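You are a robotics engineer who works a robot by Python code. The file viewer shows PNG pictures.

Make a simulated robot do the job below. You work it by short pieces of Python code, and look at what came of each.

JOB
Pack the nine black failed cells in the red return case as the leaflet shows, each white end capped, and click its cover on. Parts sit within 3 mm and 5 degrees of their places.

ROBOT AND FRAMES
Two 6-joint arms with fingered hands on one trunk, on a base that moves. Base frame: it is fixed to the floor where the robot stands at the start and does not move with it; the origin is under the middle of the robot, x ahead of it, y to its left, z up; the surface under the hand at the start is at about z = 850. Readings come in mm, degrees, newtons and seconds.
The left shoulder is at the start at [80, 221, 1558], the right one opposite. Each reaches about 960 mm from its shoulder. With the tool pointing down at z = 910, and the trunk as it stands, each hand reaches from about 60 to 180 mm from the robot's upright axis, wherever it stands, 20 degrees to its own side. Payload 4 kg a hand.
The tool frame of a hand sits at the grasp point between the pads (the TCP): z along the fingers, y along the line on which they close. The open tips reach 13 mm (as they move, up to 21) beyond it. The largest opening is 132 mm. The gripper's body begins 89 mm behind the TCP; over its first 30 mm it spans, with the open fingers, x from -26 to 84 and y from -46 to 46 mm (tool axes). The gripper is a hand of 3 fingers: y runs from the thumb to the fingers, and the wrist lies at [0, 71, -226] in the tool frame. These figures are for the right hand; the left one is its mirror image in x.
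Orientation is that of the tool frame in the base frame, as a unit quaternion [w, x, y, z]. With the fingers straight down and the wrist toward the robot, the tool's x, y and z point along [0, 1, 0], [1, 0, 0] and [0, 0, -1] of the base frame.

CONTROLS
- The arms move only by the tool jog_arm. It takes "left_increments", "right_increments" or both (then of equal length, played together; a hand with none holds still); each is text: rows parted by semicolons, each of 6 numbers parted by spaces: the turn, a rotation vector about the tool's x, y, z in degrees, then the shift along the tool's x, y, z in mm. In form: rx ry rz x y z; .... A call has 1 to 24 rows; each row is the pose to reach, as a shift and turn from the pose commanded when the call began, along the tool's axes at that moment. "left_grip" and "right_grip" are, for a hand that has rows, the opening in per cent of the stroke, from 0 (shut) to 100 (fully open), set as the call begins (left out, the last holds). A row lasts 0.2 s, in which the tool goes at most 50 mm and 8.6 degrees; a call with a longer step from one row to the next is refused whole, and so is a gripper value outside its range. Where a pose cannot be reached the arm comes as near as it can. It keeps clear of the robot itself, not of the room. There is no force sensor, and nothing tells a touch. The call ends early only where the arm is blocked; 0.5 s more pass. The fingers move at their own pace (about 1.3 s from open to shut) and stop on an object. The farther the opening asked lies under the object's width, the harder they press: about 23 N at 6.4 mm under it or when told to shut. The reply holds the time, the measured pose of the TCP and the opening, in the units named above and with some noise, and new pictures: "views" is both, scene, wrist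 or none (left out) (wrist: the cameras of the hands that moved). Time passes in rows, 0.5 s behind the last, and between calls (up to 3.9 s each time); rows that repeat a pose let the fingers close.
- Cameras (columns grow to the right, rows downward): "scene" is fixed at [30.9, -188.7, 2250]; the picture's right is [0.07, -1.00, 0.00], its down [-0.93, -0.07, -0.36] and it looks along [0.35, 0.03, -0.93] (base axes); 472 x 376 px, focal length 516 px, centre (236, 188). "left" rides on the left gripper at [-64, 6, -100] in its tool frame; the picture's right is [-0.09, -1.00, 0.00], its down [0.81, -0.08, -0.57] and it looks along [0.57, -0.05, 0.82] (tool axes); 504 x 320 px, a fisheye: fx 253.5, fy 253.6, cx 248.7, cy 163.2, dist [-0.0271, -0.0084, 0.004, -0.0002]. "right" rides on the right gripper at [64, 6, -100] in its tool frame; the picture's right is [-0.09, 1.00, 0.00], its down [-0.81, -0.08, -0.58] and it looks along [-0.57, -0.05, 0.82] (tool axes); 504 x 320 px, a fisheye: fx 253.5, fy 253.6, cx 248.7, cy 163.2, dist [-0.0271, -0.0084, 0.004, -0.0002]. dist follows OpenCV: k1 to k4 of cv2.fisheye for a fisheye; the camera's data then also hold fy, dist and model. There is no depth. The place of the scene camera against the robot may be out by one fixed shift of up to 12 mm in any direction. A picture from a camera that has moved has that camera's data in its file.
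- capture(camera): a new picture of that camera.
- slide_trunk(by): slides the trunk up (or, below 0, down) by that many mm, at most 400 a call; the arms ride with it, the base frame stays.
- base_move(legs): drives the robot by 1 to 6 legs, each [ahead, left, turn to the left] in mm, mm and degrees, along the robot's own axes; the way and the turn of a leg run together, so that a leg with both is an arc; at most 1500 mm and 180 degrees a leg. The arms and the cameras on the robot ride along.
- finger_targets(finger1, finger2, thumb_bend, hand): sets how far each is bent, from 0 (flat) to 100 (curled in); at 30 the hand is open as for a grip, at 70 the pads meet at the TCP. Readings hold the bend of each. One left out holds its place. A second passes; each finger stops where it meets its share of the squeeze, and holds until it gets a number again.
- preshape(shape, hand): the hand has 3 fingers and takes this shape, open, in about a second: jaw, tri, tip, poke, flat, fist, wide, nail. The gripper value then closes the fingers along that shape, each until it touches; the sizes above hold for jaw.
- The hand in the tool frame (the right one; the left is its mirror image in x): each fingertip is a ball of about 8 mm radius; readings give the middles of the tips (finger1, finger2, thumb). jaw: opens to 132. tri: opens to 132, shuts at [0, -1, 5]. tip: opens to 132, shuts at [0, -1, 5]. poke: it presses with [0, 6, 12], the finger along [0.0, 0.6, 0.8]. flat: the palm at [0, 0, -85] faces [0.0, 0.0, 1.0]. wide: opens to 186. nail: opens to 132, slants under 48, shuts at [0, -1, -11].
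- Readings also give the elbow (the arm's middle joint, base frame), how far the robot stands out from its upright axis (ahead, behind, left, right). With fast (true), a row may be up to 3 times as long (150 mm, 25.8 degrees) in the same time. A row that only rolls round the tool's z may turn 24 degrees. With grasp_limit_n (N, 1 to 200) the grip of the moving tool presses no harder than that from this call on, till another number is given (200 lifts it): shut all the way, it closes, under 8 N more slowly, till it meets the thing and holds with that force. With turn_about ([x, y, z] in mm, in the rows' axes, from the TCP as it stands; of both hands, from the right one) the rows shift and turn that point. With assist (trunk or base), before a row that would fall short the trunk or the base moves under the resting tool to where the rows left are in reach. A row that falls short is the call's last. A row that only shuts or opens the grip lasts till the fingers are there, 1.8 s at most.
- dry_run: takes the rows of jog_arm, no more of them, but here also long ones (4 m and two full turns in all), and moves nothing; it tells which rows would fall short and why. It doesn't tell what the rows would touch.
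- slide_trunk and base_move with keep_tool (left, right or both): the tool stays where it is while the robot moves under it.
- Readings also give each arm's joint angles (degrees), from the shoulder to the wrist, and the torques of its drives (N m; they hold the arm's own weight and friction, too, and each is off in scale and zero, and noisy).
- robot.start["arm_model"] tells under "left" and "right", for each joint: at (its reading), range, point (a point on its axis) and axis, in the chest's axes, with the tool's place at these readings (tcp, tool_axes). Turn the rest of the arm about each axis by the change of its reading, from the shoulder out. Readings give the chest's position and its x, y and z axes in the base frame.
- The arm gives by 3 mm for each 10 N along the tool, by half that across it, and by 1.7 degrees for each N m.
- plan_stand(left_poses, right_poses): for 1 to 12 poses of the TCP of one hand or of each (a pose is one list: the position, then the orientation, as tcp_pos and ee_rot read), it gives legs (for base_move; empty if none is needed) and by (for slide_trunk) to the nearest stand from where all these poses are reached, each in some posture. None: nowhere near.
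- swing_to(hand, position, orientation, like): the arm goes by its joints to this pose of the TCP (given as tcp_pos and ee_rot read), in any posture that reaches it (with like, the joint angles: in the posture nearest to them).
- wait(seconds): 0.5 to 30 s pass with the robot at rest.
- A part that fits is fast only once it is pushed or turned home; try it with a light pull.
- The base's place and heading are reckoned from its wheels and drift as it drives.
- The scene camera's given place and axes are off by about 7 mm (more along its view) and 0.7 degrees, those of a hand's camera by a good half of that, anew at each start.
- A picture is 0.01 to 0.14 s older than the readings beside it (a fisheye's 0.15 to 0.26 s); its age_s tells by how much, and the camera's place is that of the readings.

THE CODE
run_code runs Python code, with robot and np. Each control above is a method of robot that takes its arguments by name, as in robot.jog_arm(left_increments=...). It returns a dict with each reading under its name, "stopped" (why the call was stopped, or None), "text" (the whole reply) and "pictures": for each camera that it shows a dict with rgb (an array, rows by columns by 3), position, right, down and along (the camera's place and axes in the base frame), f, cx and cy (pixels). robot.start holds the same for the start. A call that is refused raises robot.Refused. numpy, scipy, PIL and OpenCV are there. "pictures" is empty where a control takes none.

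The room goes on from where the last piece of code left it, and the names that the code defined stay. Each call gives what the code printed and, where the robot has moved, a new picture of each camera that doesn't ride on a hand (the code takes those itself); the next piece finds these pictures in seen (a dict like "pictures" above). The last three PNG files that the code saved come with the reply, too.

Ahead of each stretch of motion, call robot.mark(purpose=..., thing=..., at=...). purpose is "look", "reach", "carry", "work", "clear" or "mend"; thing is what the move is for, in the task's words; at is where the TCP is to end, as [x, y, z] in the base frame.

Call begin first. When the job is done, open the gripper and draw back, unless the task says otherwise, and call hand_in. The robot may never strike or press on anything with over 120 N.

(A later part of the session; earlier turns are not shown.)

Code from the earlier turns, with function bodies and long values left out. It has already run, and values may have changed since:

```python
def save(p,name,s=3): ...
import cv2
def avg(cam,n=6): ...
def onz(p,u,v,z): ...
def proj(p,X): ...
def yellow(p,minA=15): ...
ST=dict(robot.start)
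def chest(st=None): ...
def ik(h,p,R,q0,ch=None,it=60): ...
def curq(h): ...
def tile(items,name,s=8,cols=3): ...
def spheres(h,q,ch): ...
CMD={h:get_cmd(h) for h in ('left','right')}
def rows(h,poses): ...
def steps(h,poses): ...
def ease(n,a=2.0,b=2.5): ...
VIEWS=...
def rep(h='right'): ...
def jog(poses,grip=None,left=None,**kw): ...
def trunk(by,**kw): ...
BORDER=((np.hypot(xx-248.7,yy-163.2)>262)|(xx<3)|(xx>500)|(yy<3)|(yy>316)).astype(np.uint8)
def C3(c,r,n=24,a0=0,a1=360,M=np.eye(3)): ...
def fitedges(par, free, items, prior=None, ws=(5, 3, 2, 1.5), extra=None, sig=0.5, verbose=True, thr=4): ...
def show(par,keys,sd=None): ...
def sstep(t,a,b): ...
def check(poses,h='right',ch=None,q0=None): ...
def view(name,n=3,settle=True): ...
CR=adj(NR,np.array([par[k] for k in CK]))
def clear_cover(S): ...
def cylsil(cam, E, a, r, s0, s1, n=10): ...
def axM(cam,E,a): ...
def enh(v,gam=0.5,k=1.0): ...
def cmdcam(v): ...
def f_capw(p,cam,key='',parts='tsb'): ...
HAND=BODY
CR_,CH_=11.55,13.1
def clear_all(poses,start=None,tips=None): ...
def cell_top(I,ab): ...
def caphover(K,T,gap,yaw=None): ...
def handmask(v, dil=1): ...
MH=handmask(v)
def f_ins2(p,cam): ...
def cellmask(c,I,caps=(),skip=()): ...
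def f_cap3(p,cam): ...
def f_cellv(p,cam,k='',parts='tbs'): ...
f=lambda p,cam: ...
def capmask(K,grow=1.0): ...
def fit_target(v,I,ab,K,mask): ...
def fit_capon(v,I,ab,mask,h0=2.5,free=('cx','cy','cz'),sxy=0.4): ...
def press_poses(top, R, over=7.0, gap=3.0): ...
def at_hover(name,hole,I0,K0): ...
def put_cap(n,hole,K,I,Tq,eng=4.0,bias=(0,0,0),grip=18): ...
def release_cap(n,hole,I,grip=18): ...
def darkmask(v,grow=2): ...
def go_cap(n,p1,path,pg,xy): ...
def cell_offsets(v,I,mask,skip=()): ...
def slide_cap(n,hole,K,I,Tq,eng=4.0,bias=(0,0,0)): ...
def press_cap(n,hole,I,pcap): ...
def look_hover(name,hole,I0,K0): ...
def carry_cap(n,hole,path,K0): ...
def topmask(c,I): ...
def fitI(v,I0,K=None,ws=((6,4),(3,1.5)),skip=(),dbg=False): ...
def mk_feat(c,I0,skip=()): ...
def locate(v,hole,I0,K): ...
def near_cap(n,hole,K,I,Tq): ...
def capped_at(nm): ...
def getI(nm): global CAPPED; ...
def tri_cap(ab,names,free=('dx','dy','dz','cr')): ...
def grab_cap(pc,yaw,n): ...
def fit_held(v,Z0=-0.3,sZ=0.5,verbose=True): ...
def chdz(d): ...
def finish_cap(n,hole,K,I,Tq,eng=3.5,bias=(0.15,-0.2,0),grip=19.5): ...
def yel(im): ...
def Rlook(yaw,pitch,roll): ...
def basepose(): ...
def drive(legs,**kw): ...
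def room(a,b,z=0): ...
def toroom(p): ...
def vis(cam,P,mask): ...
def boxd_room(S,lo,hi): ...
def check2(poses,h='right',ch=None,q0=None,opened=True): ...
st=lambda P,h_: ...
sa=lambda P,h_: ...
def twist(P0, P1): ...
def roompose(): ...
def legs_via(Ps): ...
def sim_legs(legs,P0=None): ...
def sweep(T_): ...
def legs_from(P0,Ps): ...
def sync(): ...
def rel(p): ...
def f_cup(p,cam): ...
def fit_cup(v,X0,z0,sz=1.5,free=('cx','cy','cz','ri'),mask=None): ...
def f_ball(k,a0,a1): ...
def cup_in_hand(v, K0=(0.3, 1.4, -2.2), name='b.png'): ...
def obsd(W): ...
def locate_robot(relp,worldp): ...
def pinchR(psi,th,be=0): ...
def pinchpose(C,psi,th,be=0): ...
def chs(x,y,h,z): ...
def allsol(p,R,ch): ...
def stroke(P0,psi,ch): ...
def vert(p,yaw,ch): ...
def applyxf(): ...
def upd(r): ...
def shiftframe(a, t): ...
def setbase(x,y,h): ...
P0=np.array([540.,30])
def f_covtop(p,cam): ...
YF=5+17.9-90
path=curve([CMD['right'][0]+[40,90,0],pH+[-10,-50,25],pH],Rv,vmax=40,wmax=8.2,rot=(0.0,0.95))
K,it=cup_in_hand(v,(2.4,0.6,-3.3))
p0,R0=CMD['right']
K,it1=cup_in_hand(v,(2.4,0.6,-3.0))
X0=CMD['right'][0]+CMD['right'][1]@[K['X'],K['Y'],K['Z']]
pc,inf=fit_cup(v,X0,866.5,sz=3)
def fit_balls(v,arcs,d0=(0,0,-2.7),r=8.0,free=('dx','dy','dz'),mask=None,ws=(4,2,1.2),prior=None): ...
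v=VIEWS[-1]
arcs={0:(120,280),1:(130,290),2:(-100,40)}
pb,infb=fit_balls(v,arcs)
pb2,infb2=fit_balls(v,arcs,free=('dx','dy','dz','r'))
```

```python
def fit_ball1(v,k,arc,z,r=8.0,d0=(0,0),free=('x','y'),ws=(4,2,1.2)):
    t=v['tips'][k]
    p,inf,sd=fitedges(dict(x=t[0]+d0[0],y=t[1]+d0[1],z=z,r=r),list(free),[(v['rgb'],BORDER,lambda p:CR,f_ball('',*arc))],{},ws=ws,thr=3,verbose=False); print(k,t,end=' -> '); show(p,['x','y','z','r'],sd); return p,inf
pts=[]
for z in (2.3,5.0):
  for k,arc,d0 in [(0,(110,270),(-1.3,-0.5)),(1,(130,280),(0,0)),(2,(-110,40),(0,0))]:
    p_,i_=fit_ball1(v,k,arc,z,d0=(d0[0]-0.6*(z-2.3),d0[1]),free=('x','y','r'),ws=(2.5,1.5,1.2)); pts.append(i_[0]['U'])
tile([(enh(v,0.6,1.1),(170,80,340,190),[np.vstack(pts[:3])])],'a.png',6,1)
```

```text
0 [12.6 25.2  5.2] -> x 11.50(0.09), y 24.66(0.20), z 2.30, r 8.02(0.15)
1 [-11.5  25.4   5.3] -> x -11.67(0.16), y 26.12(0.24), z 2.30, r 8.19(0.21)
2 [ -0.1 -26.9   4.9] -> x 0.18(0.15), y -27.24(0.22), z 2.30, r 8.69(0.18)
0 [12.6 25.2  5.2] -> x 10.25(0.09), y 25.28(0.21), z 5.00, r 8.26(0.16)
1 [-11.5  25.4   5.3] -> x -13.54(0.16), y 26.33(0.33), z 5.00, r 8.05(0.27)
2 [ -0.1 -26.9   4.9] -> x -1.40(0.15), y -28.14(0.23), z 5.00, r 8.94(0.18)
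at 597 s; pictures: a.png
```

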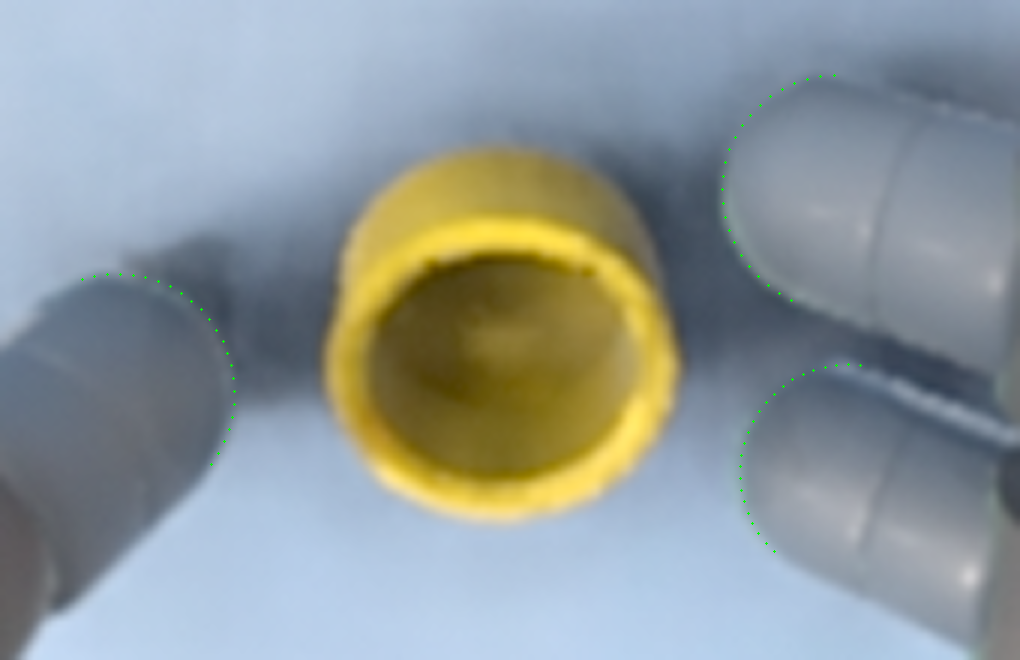

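```python
AL=np.radians(18.5); PC=np.array([-5.75,-0.3,2.3]); ZT=854.4
PSI=YF+90-18.5; CAPW=np.array([539.7,29.55]); print(PSI)
def clr(th,be,hC):
    p,R=pinchpose([0,0,hC],PSI,th,be); W=HAND[:,:3]@R.T+p; h=W[:,2]-HAND[:,3]; h[[0,3,26]]=99; i=np.argsort(h)[:3]; return [(HAND[j].round().tolist(),round(h[j],1)) for j in i]
for th,be in [(74,5),(78,5),(78,8),(80,8),(82,8)]: print(th,be,clr(th,be,13.0))
pg,Rg=pinchpose([*CAPW,ZT+9.5],PSI,-2)
robot.mark(purpose='mend',thing='yellow cap 9',at=[float(x) for x in pg])
p0,R0=CMD['right']; print(p0,pg)
jog([(p0+(pg-p0)*0.15+[0,0,2.0],R0),(p0+(pg-p0)*0.7+[0,0,1.5],Rg),(pg,Rg)],grip=22)
v=view('T3'); print(v['tips'].tolist(),v['w'])
pc,inf=fit_cup(v,CAPW,ZT+13.1,sz=0.01,free=('cx','cy','cr','ri'))
print('cap at pinch height in tool',Rg.T@(np.array([pc['cx'],pc['cy'],ZT+9.5])-pg),'want',PC)
tile([(enh(v,0.7),(170,80,340,200),[inf[0]['U']])],'a.png',6,1)
```

```text
4.400000000000006
74 5 [([-12.0, 18.0, 3.0, 8.0], np.float64(3.2)), ([-12.0, 22.0, -2.0, 8.0], np.float64(5.3)), ([0.0, -31.0, -16.0, 11.0], np.float64(5.5))]
78 5 [([-12.0, 18.0, 3.0, 8.0], np.float64(3.2)), ([0.0, -31.0, -16.0, 11.0], np.float64(4.3)), ([0.0, -48.0, -45.0, 13.0], np.float64(4.4))]
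78 8 [([-12.0, 18.0, 3.0, 8.0], np.float64(2.2)), ([-12.0, 22.0, -2.0, 8.0], np.float64(3.8)), ([-12.0, 25.0, -6.0, 9.0], np.float64(4.2))]
80 8 [([-12.0, 18.0, 3.0, 8.0], np.float64(2.2)), ([-12.0, 22.0, -2.0, 8.0], np.float64(3.7)), ([-12.0, 25.0, -6.0, 9.0], np.float64(3.9))]
82 8 [([0.0, -20.0, -112.0, 30.0], np.float64(1.0)), ([-12.0, 18.0, 3.0, 8.0], np.float64(2.2)), ([0.0, 0.0, -141.0, 36.0], np.float64(2.6))]
[537.56  29.62 864.  ] [545.19  31.52 866.  ]
t 598.7 tcp [546.7   32.23 865.7 ] meas-cmd [ 1.51  0.71 -0.3 ] [0.1  0.18 0.09] w 28.6 q [-19.1  31.2  63.2  40.9 -97.4  90.7] chest 1404.5
[[11.6, 22.1, 4.5], [-11.7, 21.9, 5.5], [0.4, -22.2, 3.9]] 28.6
edges [(60, 0.23)]
cx 540.30(0.06), cy 29.70(0.06), cr 11.73(0.05), ri 9.03(0.08)
cap at pinch height in tool [-5.14 -0.2   2.28] want [-5.75 -0.3   2.3 ]
at 599 s; pictures: scene, a.png
```

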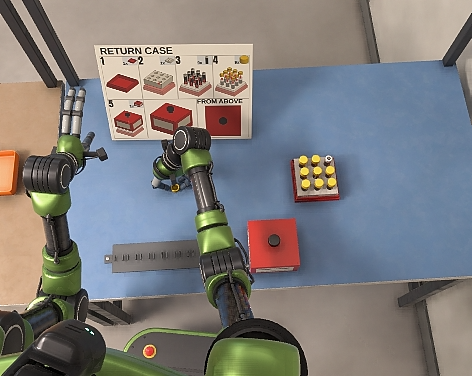

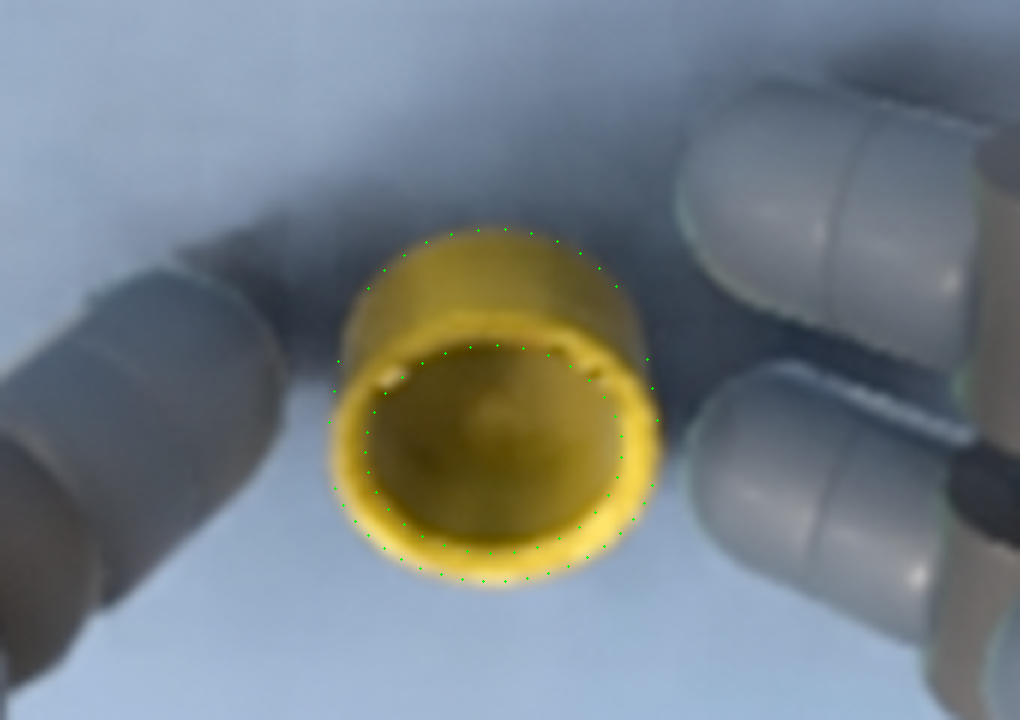

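```python
jog([CMD['right']],grip=10.5,grasp_limit_n=5)
v=view('T4'); print(v['tips'].tolist(),v['w'])
m=np.maximum(darkmask(v,1)*cv2.dilate(MH,np.ones((7,7),np.uint8)),BORDER)
pc,inf=fit_cup(v,CAPW,ZT+13.1,sz=0.01,free=('cx','cy'),mask=m)
print('cap at pinch height in tool',Rg.T@(np.array([pc['cx'],pc['cy'],ZT+9.5])-pg),'want',PC)
tile([(enh(v,0.7),(170,80,340,200),[inf[0]['U']])],'a.png',6,1)
```

```text
t 600.4 tcp [546.94  32.37 865.7 ] meas-cmd [ 1.75  0.85 -0.3 ] [0.23 0.08 0.09] w 19.3 q [-19.1  31.2  63.2  40.9 -97.4  90.7] chest 1404.5
[[12.2, 13.6, 4.0], [-11.8, 17.5, 5.0], [-0.3, -15.9, 4.0]] 18.9
edges [(51, 0.34)]
cx 540.34(0.07), cy 28.80(0.07)
cap at pinch height in tool [-5.45  0.64  2.28] want [-5.75 -0.3   2.3 ]
at 601 s; pictures: scene, a.png
```

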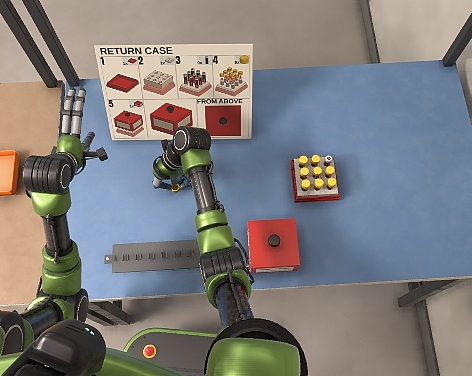

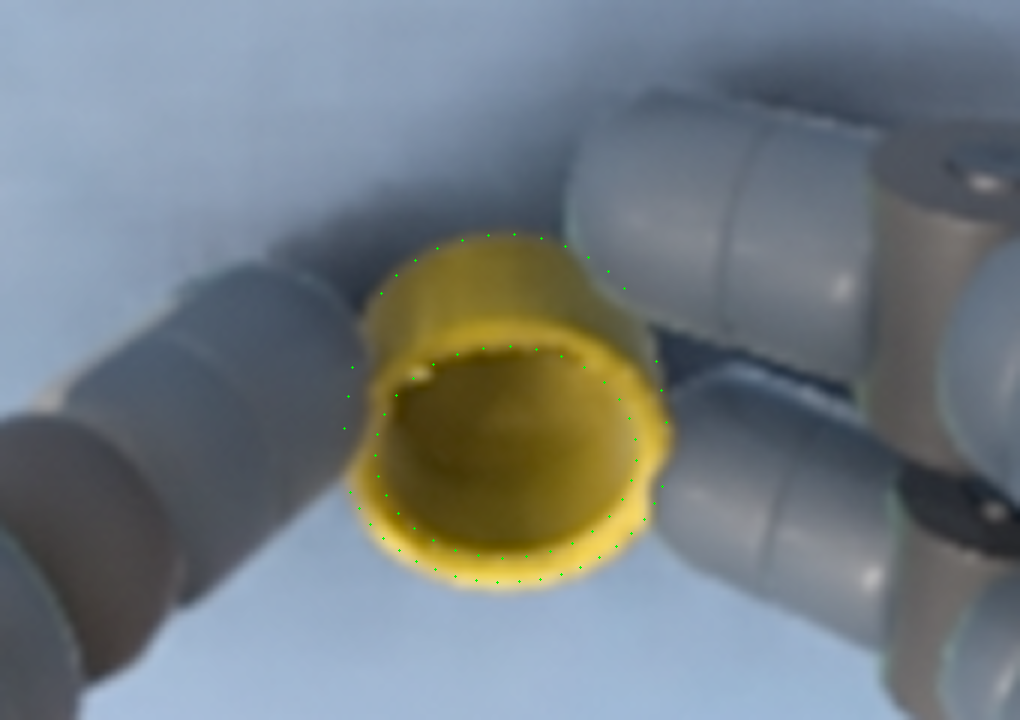

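```python
def strokepath(C0,C1,psi,th0,th1,be0,be1,n,zmid):
    out=[]
    for s in ease(n,2,2.5):
        C=np.array(C0)+(np.array(C1)-C0)*s
        w=min(1,s/0.2); w=1-(1-w)**2; w2=sstep(s,0.7,1.0)
        C[2]=C0[2]+(zmid-C0[2])*w+(C1[2]-zmid)*w2
        out.append(pinchpose(C,psi,th0+(th1-th0)*s,be0+(be1-be0)*sstep(s,0.4,1)))
    return out
C0=CMD['right'][0]+CMD['right'][1]@PC; C1=np.r_[C0[:2],868.8]
path=strokepath(C0,C1,PSI,-2,78,0,7,14,874); print(steps('right',path))
q=curq('right')
for p,R in path:
    q,e=ik('right',p,R,q); S=spheres('right',q,chest()); print((p+R@PC).round(1),q.round(),round(e,1),round(clear_cover(S)),round((S[:,2]-S[:,3]).min()-852,1),round((S[-11:,2]-S[-11:,3]).min()-852))
r=robot.dry_run(right_increments=rows('right',path)); print(r['text'][:600])
```

```text
(np.float64(5.208057928066518), np.float64(6.936248350574278))
[539.7  29.6 865.9] [-19.  31.  64.  40. -97.  90.] 0.0 126 4.1 180
[539.7  29.6 870.6] [-20.  27.  71.  39. -95.  89.] 0.0 120 8.9 166
[539.7  29.6 873.8] [-20.  23.  79.  37. -92.  87.] 0.0 118 12.0 151
[539.7  29.6 874. ] [-21.  18.  84.  35. -88.  85.] 0.0 122 12.2 139
[539.7  29.6 874. ] [-22.  14.  89.  33. -83.  82.] 0.0 122 12.2 129
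[539.7  29.6 874. ] [-23.  10.  92.  31. -77.  79.] 0.0 120 12.2 121
[539.7  29.6 874. ] [-24.   7.  95.  30. -70.  75.] 0.0 117 12.1 115
[539.7  29.6 874. ] [-25.   3.  96.  30. -61.  72.] 0.0 113 11.8 110
[539.7  29.6 874. ] [-26.  -0.  97.  30. -52.  68.] 0.0 108 11.4 108
[539.7  29.6 873.4] [-27.  -3.  96.  32. -42.  63.] 0.0 100 10.4 107
[539.7  29.6 871.5] [-28.  -4.  93.  38. -33.  54.] 0.0 94 8.1 87
[539.7  29.6 869.5] [-29.  -5.  90.  48. -24.  40.] 0.0 86 5.8 60
[539.7  29.6 868.8] [-29.  -6.  87.  60. -19.  27.] 0.0 83 5.1 44
[539.7  29.6 868.8] [-29.  -6.  86.  64. -18.  21.] 0.0 83 5.0 39
every row is in reach
right fingertips at the last pose, as now bent (base frame): [[711.0, 125.0, 888.0], [710.0, 116.0, 866.0], [699.0, 149.0, 871.0]]
at 601 s; pictures: scene
```

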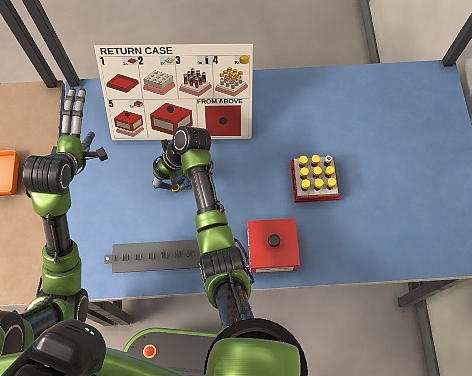

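```python
robot.mark(purpose='mend',thing='yellow cap 9',at=[float(x) for x in path[-1][0]])
jog(path)
v=view('T5',settle=False); print(v['tips'].tolist(),v['w'])
K,it=cup_in_hand(v,(-5.3,0.6,-1.5)); tile([(enh(v,0.7),(170,60,340,200),it[2])],'b.png',6,1); save(v,'a.png',2)
```

```text
t 604.3 tcp [538.62  31.69 873.9 ] meas-cmd [ 0.05  1.37 -0.95] [ 0.01  0.21 -0.01] w 18.8 q [-29.6  -6.1  86.9  63.6 -17.5  21.9] chest 1405.2
[[12.2, 13.6, 4.0], [-11.8, 17.5, 5.0], [-0.3, -15.9, 4.0]] 18.8
edges [(57, 0.17)]
X -4.91, Y 0.62, Z -1.49
X -4.99(0.21), Y 0.69(0.09), Z -1.31(0.30), rx 2.00(0.92), ry -1.01(0.73)
[[12.2, 13.6, 4.0], [-11.8, 17.5, 5.0], [-0.3, -15.9, 4.0]] 18.8
at 604 s; pictures: scene, b.png, a.png
```

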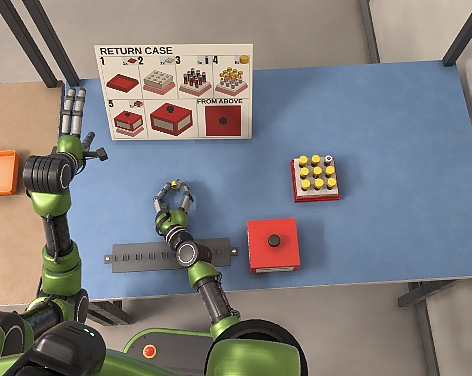

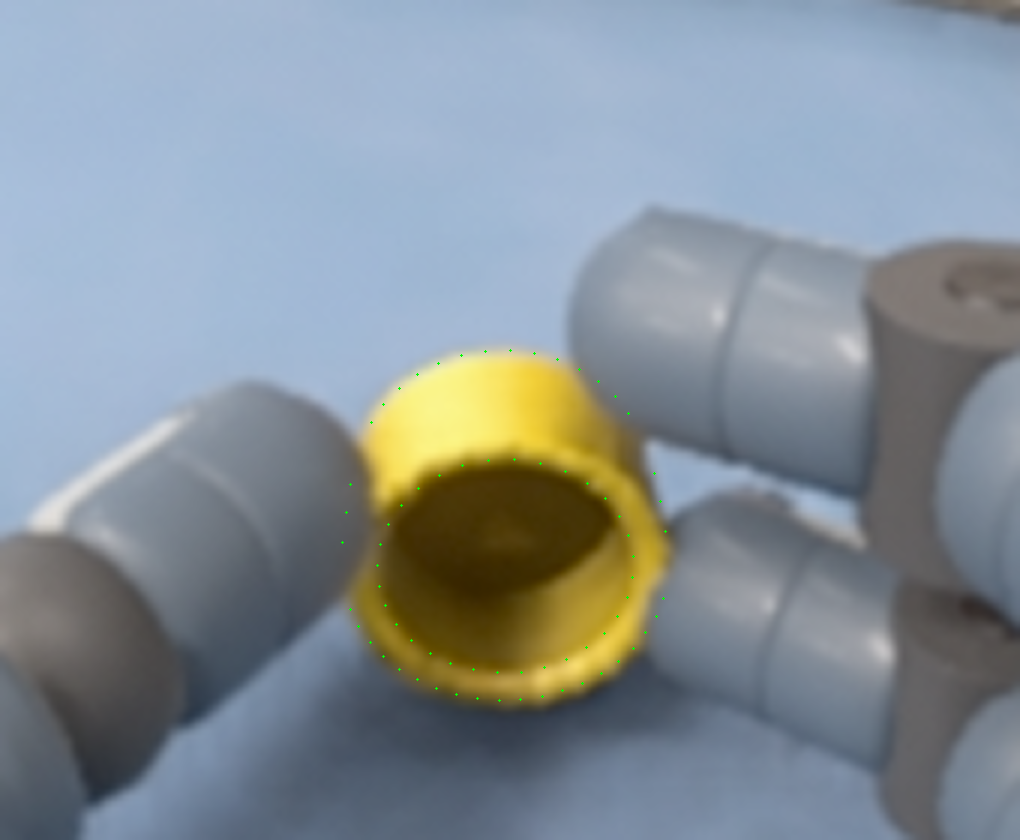

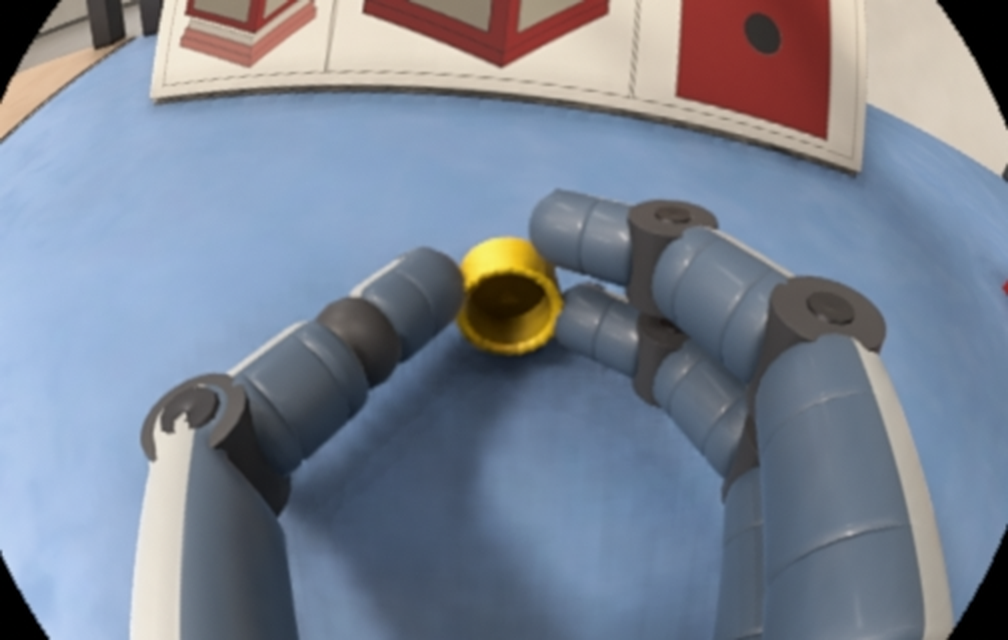

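```python
p0,R0=CMD['right']
jog([(p0-[0,0,1.2],R0),(p0-[0,0,2.0],R0)])
v=view('T6',settle=False); rep(); print(ST['right_joint torques'])
K,it=cup_in_hand(v,(-4.9,0.6,-1.5)); tile([(enh(VIEWS[-2],0.7),(190,90,320,200),None),(enh(v,0.7),(190,90,320,200),it[2])],'b.png',5,2)
```

```text
t 605.0 tcp [539.61  30.72 872.8 ] meas-cmd [ 1.04  0.4  -0.05] [ 0.01  0.21 -0.01] w 18.8 q [-29.7  -6.1  86.6  64.3 -17.4  21.1] chest 1405.2
t 605.0 tcp [539.61  30.72 872.8 ] meas-cmd [ 1.04  0.4  -0.05] [ 0.01  0.21 -0.01] w 18.8 q [-29.7  -6.1  86.6  64.3 -17.4  21.1] chest 1405.2
[-1.03, 10.96, -3.06, 6.74, 0.28, 0.3, -0.34]
edges [(58, 0.19)]
X -4.94, Y 0.60, Z -1.41
X -5.04(0.21), Y 0.68(0.09), Z -1.16(0.30), rx 2.05(0.92), ry -1.04(0.77)
[[12.2, 13.6, 4.0], [-11.8, 17.5, 5.0], [-0.3, -15.9, 4.0]] 18.8
at 605 s; pictures: scene, b.png
```

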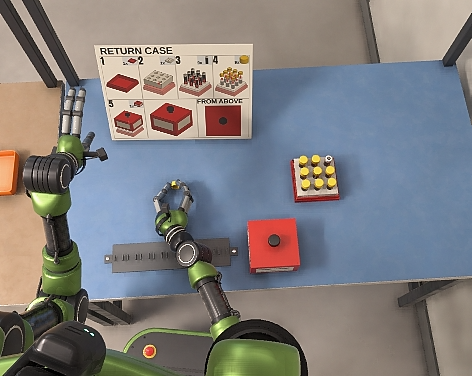

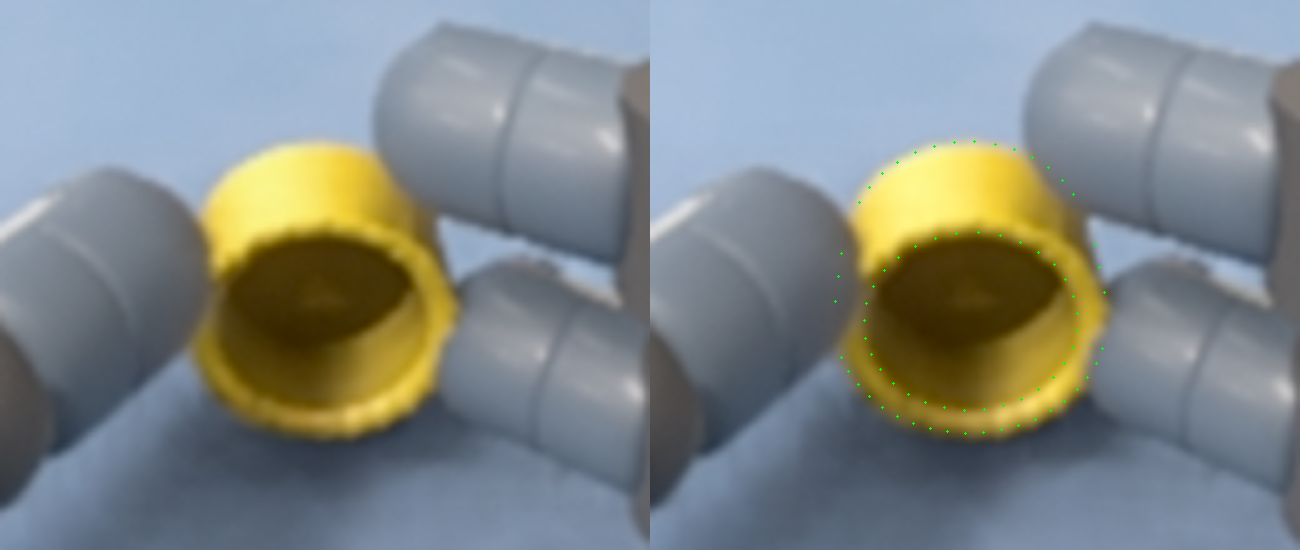

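```python
p0,R0=CMD['right']
jog([(p0-[0,0,1.5],R0)]*2)
v=view('T7',settle=False); print(ST['right_joint torques'])
K,it=cup_in_hand(v,(-4.9,0.6,-1.5)); tile([(enh(VIEWS[-2],0.7),(190,90,320,200),None),(enh(v,0.7),(190,90,320,200),it[2])],'b.png',5,2)
```

```text
t 605.5 tcp [538.64  31.38 872.5 ] meas-cmd [0.07 1.06 1.15] [ 0.01  0.21 -0.01] w 18.8 q [-29.7  -6.   86.4  64.7 -17.3  20.7] chest 1405.2
[-0.6, 11.11, -2.22, 7.56, 0.34, 0.26, -0.37]
edges [(54, 0.2)]
X -4.98, Y 0.60, Z -1.36
X -5.23(0.23), Y 0.74(0.08), Z -1.12(0.31), rx 2.37(0.88), ry 0.40(0.98)
[[12.2, 13.6, 4.0], [-11.8, 17.5, 5.0], [-0.3, -15.9, 4.0]] 18.8
at 606 s; pictures: scene, b.png
```

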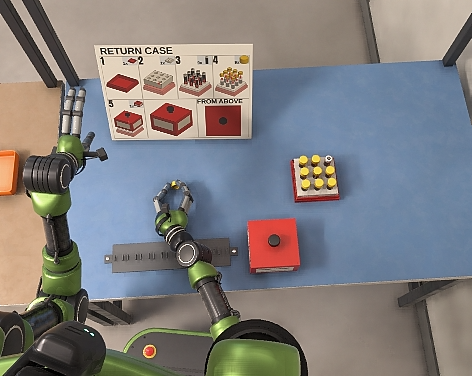

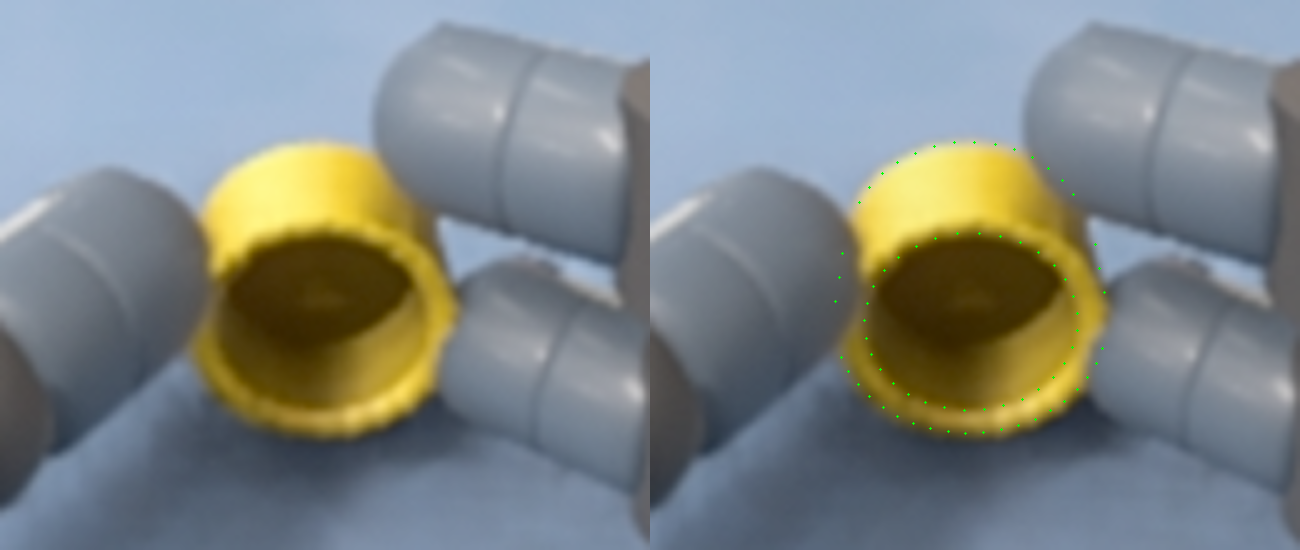

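```python
def shift(va,vb,box):
    x0,y0,x1,y1=box; g=lambda v:cv2.GaussianBlur(v['rgb'].mean(2).astype(np.float32),(0,0),0.8)[y0:y1,x0:x1]
    W=np.eye(2,3,dtype=np.float32); cc,W=cv2.findTransformECC(g(va),g(vb),W,cv2.MOTION_TRANSLATION,(3,100,1e-6),None,1); return W[:,2].round(2)
c5,c6,c7=VIEWS[-3:]
for a_,b_ in [(c5,c6),(c6,c7)]:
    X=[onz(cmdcam(a_),u,w_,853) for u,w_ in [(120,45),(250,46),(390,72)]]
    print([shift(a_,b_,bx).tolist() for bx in [(70,5,160,55),(190,2,320,55),(330,5,440,90)]],'expected',(proj(cmdcam(b_),X)-proj(cmdcam(a_),X)).round(2).tolist())
```

```text
[[0.27000001072883606, 0.2800000011920929], [0.33000001311302185, 0.41999998688697815], [0.10999999940395355, 0.41999998688697815]] expected [[-0.21, -1.65], [0.23, -1.77], [0.58, -1.39]]
[[0.10000000149011612, -0.6399999856948853], [0.2800000011920929, -0.6600000262260437], [0.30000001192092896, -0.5299999713897705]] expected [[-0.16, -1.27], [0.17, -1.36], [0.44, -1.06]]
at 606 s; pictures: none, as the robot has not moved
```

```python
p0,R0=CMD['right']
jog([(p0+[0,0,0.6],R0)],grip=21)
v=view('T8'); print(v['tips'].tolist(),v['w']); rep()
tile([(enh(VIEWS[-2],0.7),(190,90,320,200),None),(enh(v,0.7),(190,90,320,200),None)],'b.png',5,2); save(v,'a.png',2)
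```

```text
t 606.7 tcp [538.64  31.38 872.4 ] meas-cmd [0.07 1.06 0.45] [ 0.01  0.21 -0.01] w 27.6 q [-29.7  -6.   86.4  64.7 -17.3  20.7] chest 1405.2
[[12.1, 21.9, 4.5], [-11.6, 22.4, 4.4], [0.0, -22.8, 3.7]] 28.3
t 607.2 tcp [538.64  31.38 872.5 ] meas-cmd [0.07 1.06 0.55] [ 0.01  0.21 -0.01] w 28.3 q [-29.7  -6.   86.4  64.7 -17.3  20.7] chest 1405.2
at 607 s; pictures: scene, b.png, a.png
```

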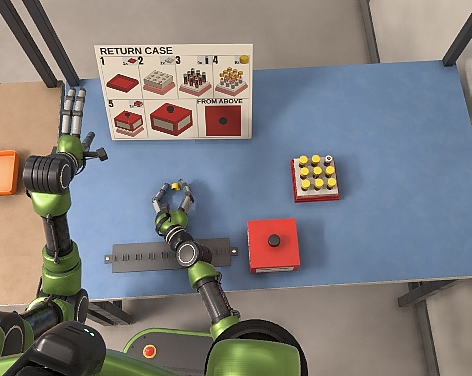

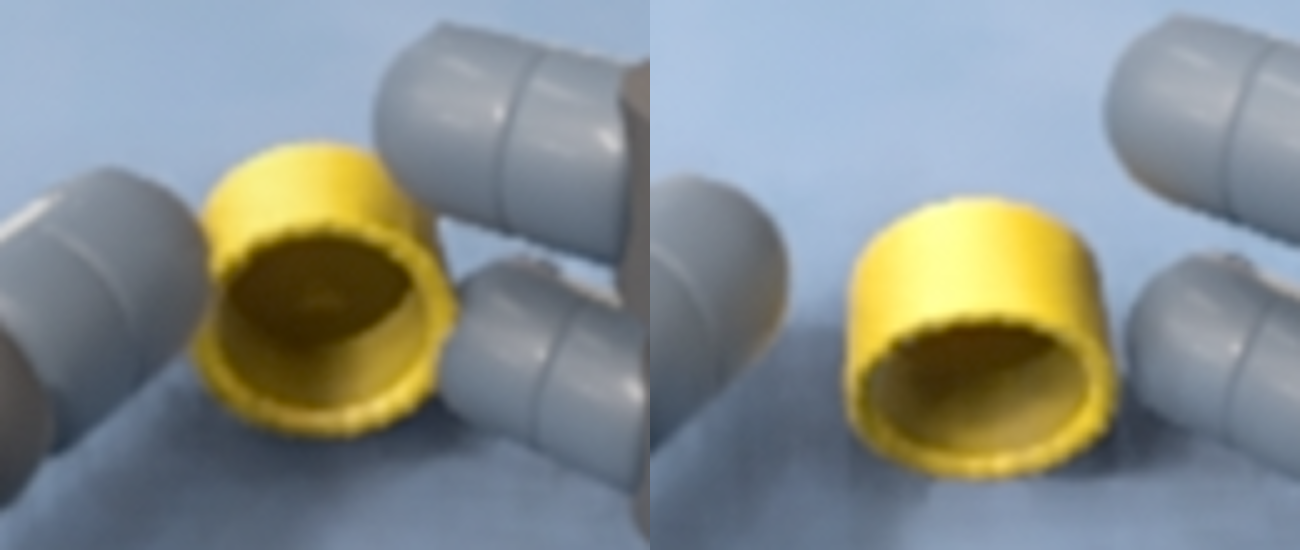

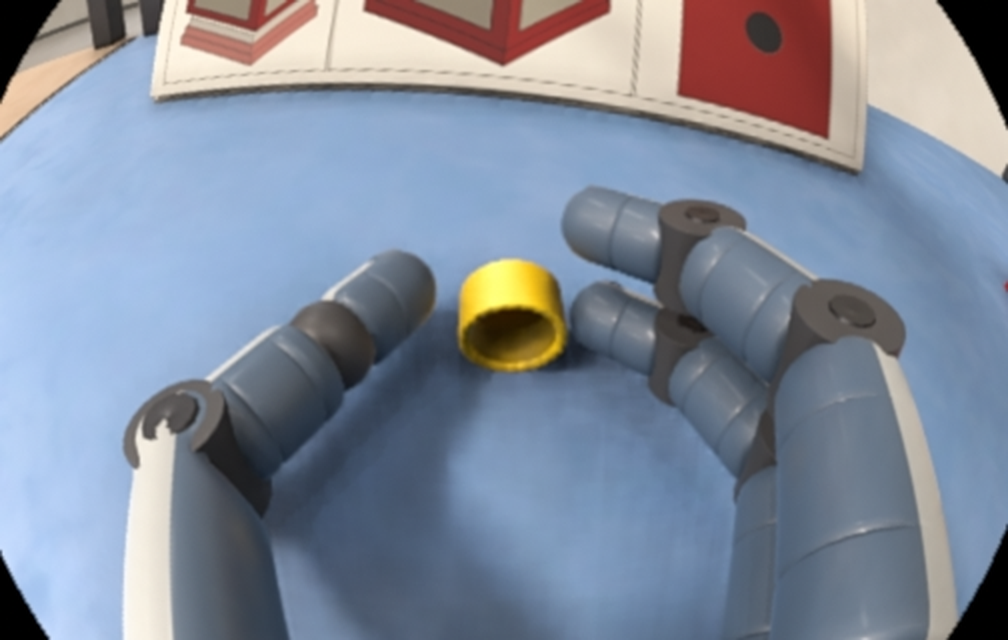

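```python
def f_side(p,cam):
    # centre of the cap at mid length; a points to the open side
    a=-np.array([np.cos(np.radians(p['hd'])),np.sin(np.radians(p['hd'])),0]); C=np.array([p['cx'],p['cy'],p['cz']]); E=C+a*CH_/2; B=C-a*CH_/2
    M=axM(cam,E,a); so=(cam['position']-E)@a>0
    F=cylsil(cam,E,a,p['cr'],-1,-CH_+1.5,6)
    if so: F+=[C3(E,p['cr'],20,100,260,M),C3(E,9.1,32,0,360,M),C3(B+0.5*a,p['cr']-0.3,16,-70,70,M)]
    else: F+=[C3(B+0.5*a,p['cr']-0.3,20,100,260,M),C3(E,p['cr'],20,-75,75,M)]
    return F
def fit_side(v,p0,free=('cx','cy','cz','hd'),prior=None,ws=(4,2.5,1.5,1.2),mask=None):
    c=cmdcam(v); p,inf,sd=fitedges(p0,list(free),[(v['rgb'],BORDER if mask is None else mask,lambda p:c,f_side)],prior or {},ws=ws,thr=6); show(p,['cx','cy','cz','hd','cr'],sd); return p,inf
c=cmdcam(v); X=onz(c,256,157,864)
ps,inf=fit_side(v,dict(cx=X[0],cy=X[1],cz=864,hd=PSI,cr=11.7))
ps2,inf2=fit_side(v,dict(ps,cr=11.55))
v2=dict(v,rgb=avg('right',2)['rgb']); print(shift(v,v2,(225,125,288,190)))
tile([(enh(v,0.7),(190,90,320,200),inf[0]['U'])],'b.png',7,2)
```

```text
edges [(72, 0.21)]
cx 540.66(0.23), cy 27.47(0.05), cz 861.80(0.25), hd 7.82(0.71), cr 11.70
edges [(72, 0.25)]
cx 540.15(0.24), cy 27.51(0.05), cz 862.41(0.25), hd 7.30(0.69), cr 11.55
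[-0.01  0.  ]
at 607 s; pictures: b.png
```

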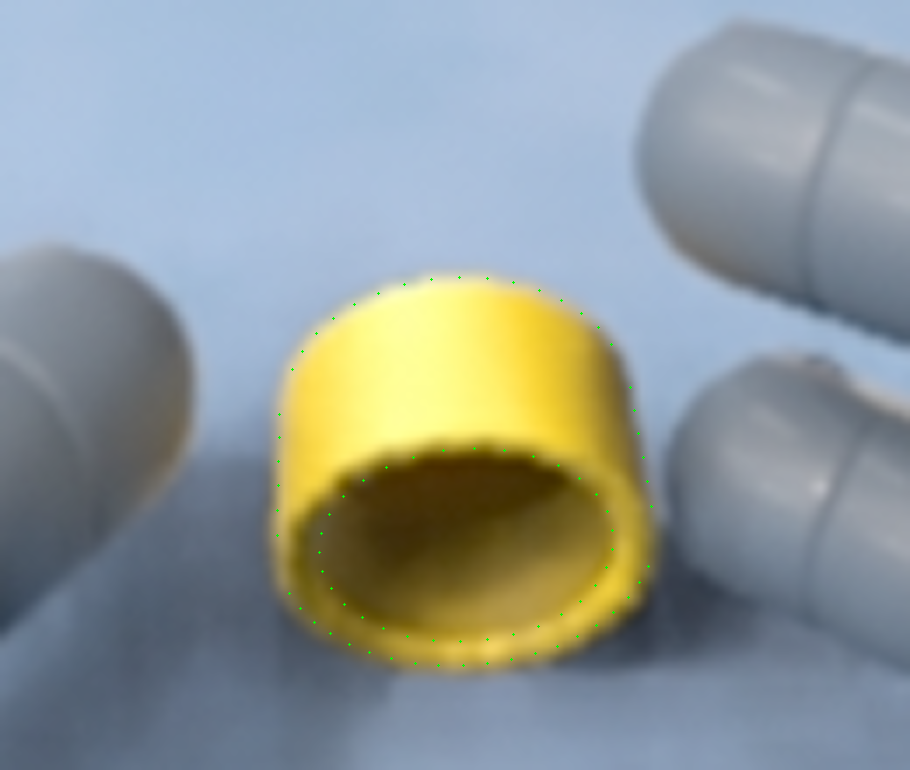

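```python
PCT=np.array([-5.75,-0.3,5.3])
def pinchpose(C,psi,th,be=0): 
    R=pinchR(psi,th,be); return np.array(C,float)-R@PCT,R
PS2=7.0; d2=np.array([np.cos(np.radians(PS2)),np.sin(np.radians(PS2)),0])
C0=CMD['right'][0]+CMD['right'][1]@PCT; C1=np.array([543.6,27.7,863.0])+1.3*d2; print(C0,C1)
path=[]
for s in ease(14,2,2.5):
    C=C0+(C1-C0)*sstep(s,0,0.5); C[2]=C0[2]+(C1[2]-C0[2])*s+3.5*np.sin(np.pi*s)**0.7
    path.append(pinchpose(C,PSI+(PS2-PSI)*s,78+(-5-78)*s,7*(1-sstep(s,0,0.6))))
path[-1]=pinchpose(C1,PS2,-5)
o,q=check(path); print(steps('right',path),o[:,3:].min(0).round(1),q)
robot.mark(purpose='mend',thing='yellow cap 9',at=[float(x) for x in path[-1][0]])
jog(path,grip=28)
v=view('T9'); print(v['tips'].tolist(),v['w'])
ps,inf=fit_side(v,dict(cx=543.6,cy=27.7,cz=865.95,hd=7.5,cr=11.7),free=('cx','cy','hd'))
pg,Rg=CMD['right']; print('pinch point in tool',Rg.T@(np.array([ps['cx'],ps['cy'],ps['cz']])+1.3*d2-pg),'want',PC)
tile([(enh(v,0.7),(170,80,340,200),[inf[0]['U']])],'a.png',6,1)
```

```text
[542.63  29.78 865.28] [544.89  27.86 863.  ]
(np.float64(1.8181387130534195), np.float64(7.216553664990366)) [ 16.2   0.   82.6 104.2   4.3] [-18.62  36.28  54.05  41.19 -98.8   87.79]
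t 610.5 tcp [549.87  30.49 868.1 ] meas-cmd [-0.78  0.37  0.3 ] [ 0.11  0.06 -0.04] w 37.3 q [-18.6  35.1  56.5  41.4 -99.5  88.5] chest 1405.6
[[12.0, 26.2, 5.3], [-12.4, 26.0, 4.2], [1.0, -28.4, 3.2]] 37.3
edges [(49, 0.29)]
cx 543.88(0.07), cy 28.61(0.07), cz 865.95, hd 7.29(0.97), cr 11.70
pinch point in tool [-5.35 -1.08  2.33] want [-5.75 -0.3   2.3 ]
at 611 s; pictures: scene, a.png
```

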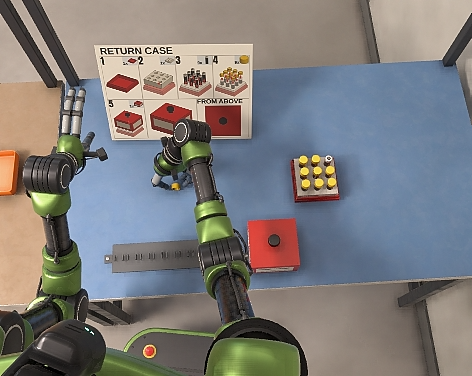

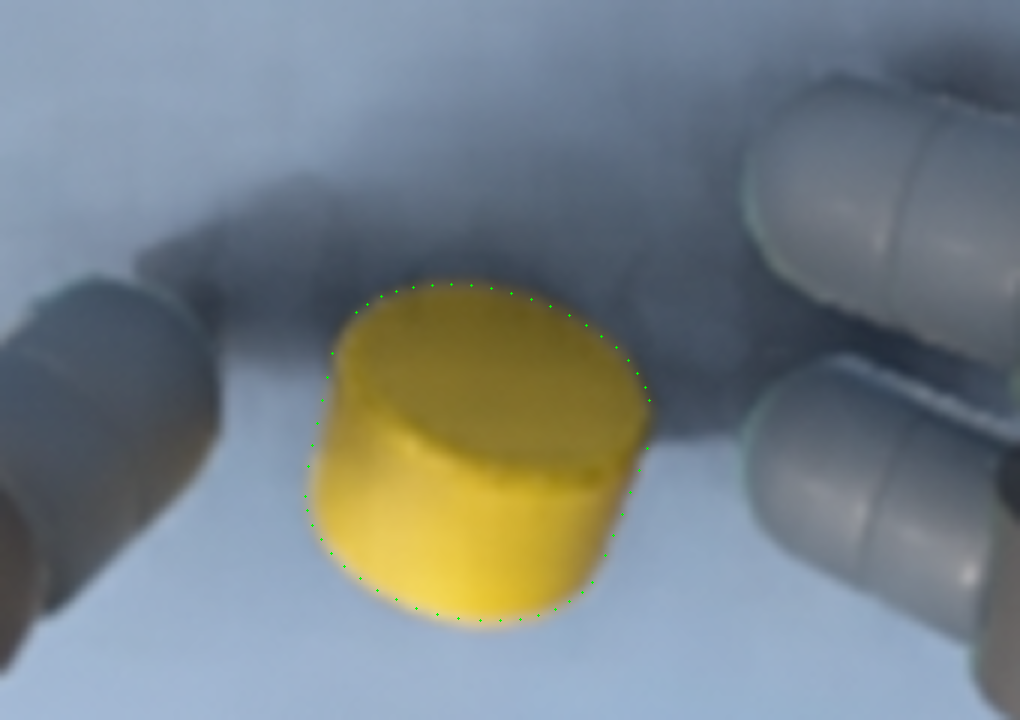

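```python
jog([CMD['right']],grip=10.5,grasp_limit_n=5)
v=view('T10'); print(v['tips'].tolist(),v['w'])
m=np.maximum(darkmask(v,1)*cv2.dilate(MH,np.ones((7,7),np.uint8)),BORDER)
ps,inf=fit_side(v,dict(ps),free=('cx','cy','hd'),mask=m)
print('pinch point in tool',Rg.T@(np.array([ps['cx'],ps['cy'],ps['cz']])+1.3*d2-pg),'want',PC)
tile([(enh(v,0.7),(170,80,340,200),[inf[0]['U']])],'a.png',6,1)
```

```text
t 612.5 tcp [550.29  30.91 868.1 ] meas-cmd [-0.36  0.79  0.3 ] [ 0.11  0.06 -0.04] w 19.4 q [-18.7  35.1  56.5  41.4 -99.5  88.5] chest 1405.6
[[11.9, 15.3, 4.5], [-12.1, 18.1, 6.5], [-0.9, -18.0, 2.2]] 18.2
edges [(40, 0.25)]
cx 544.53(0.07), cy 27.73(0.10), cz 865.95, hd 6.56(1.28), cr 11.70
pinch point in tool [-5.14 -0.01  2.28] want [-5.75 -0.3   2.3 ]
at 613 s; pictures: scene, a.png
```

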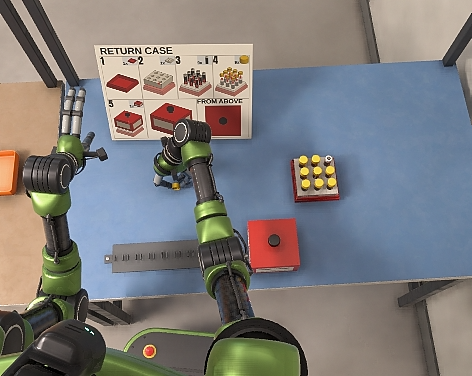

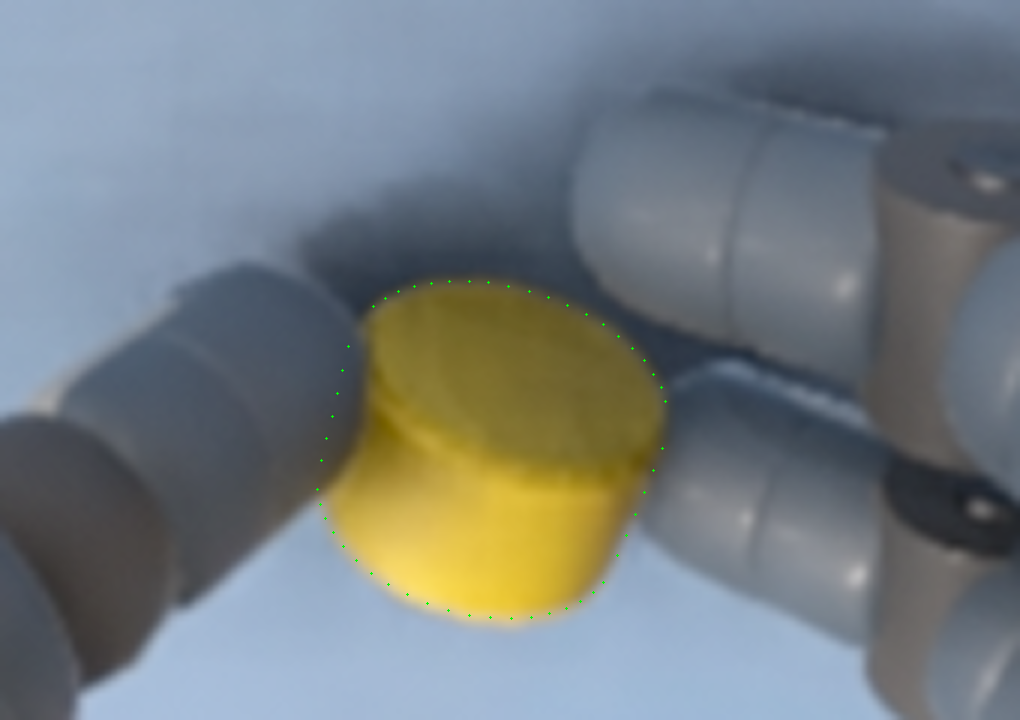

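```python
C0=CMD['right'][0]+CMD['right'][1]@PCT; C1=np.r_[C0[:2],860.7]
path=strokepath(C0,C1,PS2,-5,73,0,2,14,869); o,q=check(path); print(steps('right',path),o[:,3:].min(0).round(1),q)
robot.mark(purpose='mend',thing='yellow cap 9',at=[float(x) for x in path[-1][0]])
jog(path)
v=view('T11'); print(v['tips'].tolist(),v['w']); rep()
tile([(enh(v,0.7),(170,80,340,200),None)],'a.png',6,1)
```

```text
(np.float64(3.5443928705388377), np.float64(6.623418781129132)) [ 16.3   0.   76.8 108.5   1.3] [-26.89  -5.01  88.52  49.88 -27.79  32.87]
t 616.2 tcp [541.28  29.57 867.7 ] meas-cmd [-0.04  0.79  0.1 ] [-0.24  0.03 -0.15] w 18.8 q [-27.3  -5.5  89.3  48.7 -27.6  34.1] chest 1405.0
[[11.9, 15.3, 4.5], [-12.0, 17.1, 5.6], [-0.9, -18.0, 2.2]] 18.8
t 616.7 tcp [541.23  29.38 867.5 ] meas-cmd [-0.09  0.6  -0.1 ] [-0.14  0.2  -0.1 ] w 18.8 q [-27.3  -5.5  89.3  48.8 -27.6  34.1] chest 1405.0
at 617 s; pictures: scene, a.png
```

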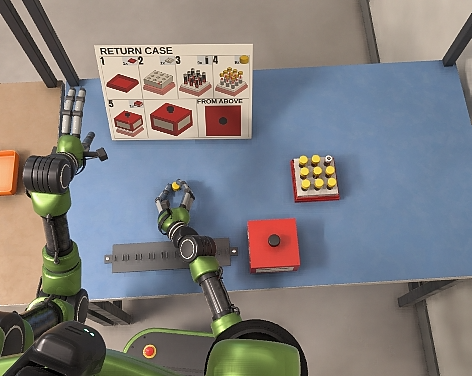

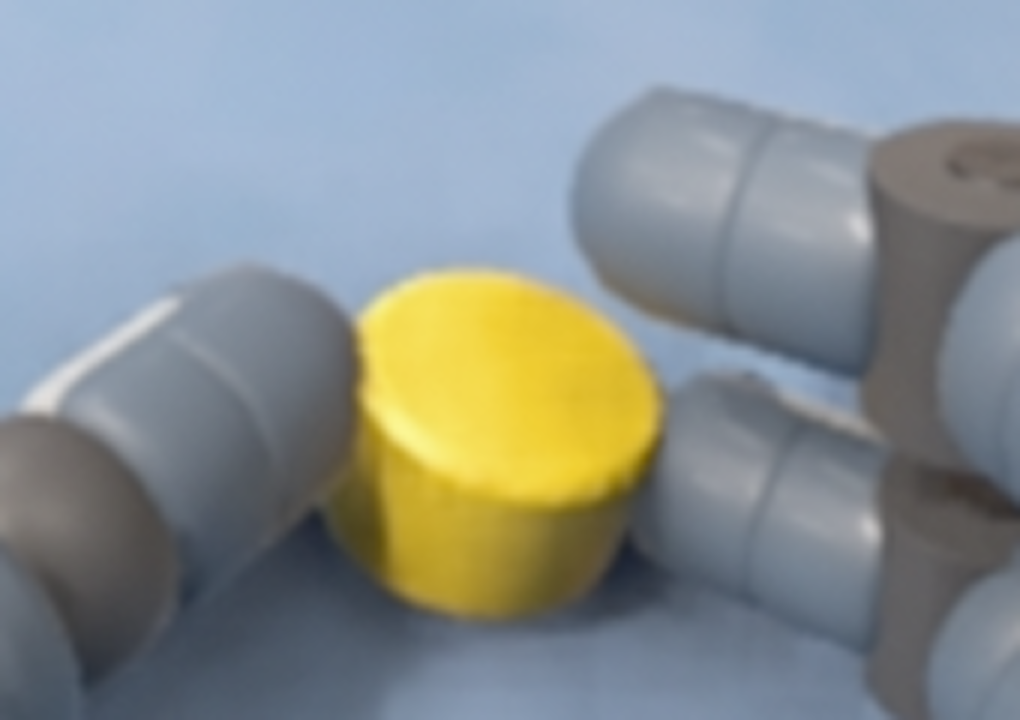

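```python
p0,R0=CMD['right']
jog([(p0+[0,0,0.8],R0)],grip=20)
v=view('T12'); print(v['tips'].tolist(),v['w'])
c=cmdcam(v); X=onz(c,*min(yellow(v,150),key=lambda y:np.hypot(*(y[0]-[253,155])))[0],857)
pc=dict(cx=X[0],cy=X[1],cz=863.6,cr=11.65,ch=CH_)
pc,inf,sd=fitedges(pc,['cx','cy','cz'],[(v['rgb'],BORDER,lambda p:c,lambda p,cam:f_capw(p,cam,parts='tfsb'))],{'cz':(863.6,1.5)},ws=(3,2,1.5),thr=8); show(pc,['cx','cy','cz'],sd)
tile([(enh(v,0.7),(170,80,340,200),[inf[0]['U']])],'a.png',6,1)
```

```text
t 617.9 tcp [541.65  29.79 868.1 ] meas-cmd [ 0.33  1.01 -0.3 ] [-0.14  0.2  -0.1 ] w 25.9 q [-27.3  -5.4  89.3  48.6 -27.7  34.3] chest 1405.0
[[12.5, 21.1, 5.2], [-12.1, 21.2, 5.0], [-0.4, -22.2, 4.3]] 26.3
edges [(57, 0.22)]
cx 543.78(0.25), cy 27.24(0.06), cz 864.50(0.30)
at 618 s; pictures: scene, a.png
```

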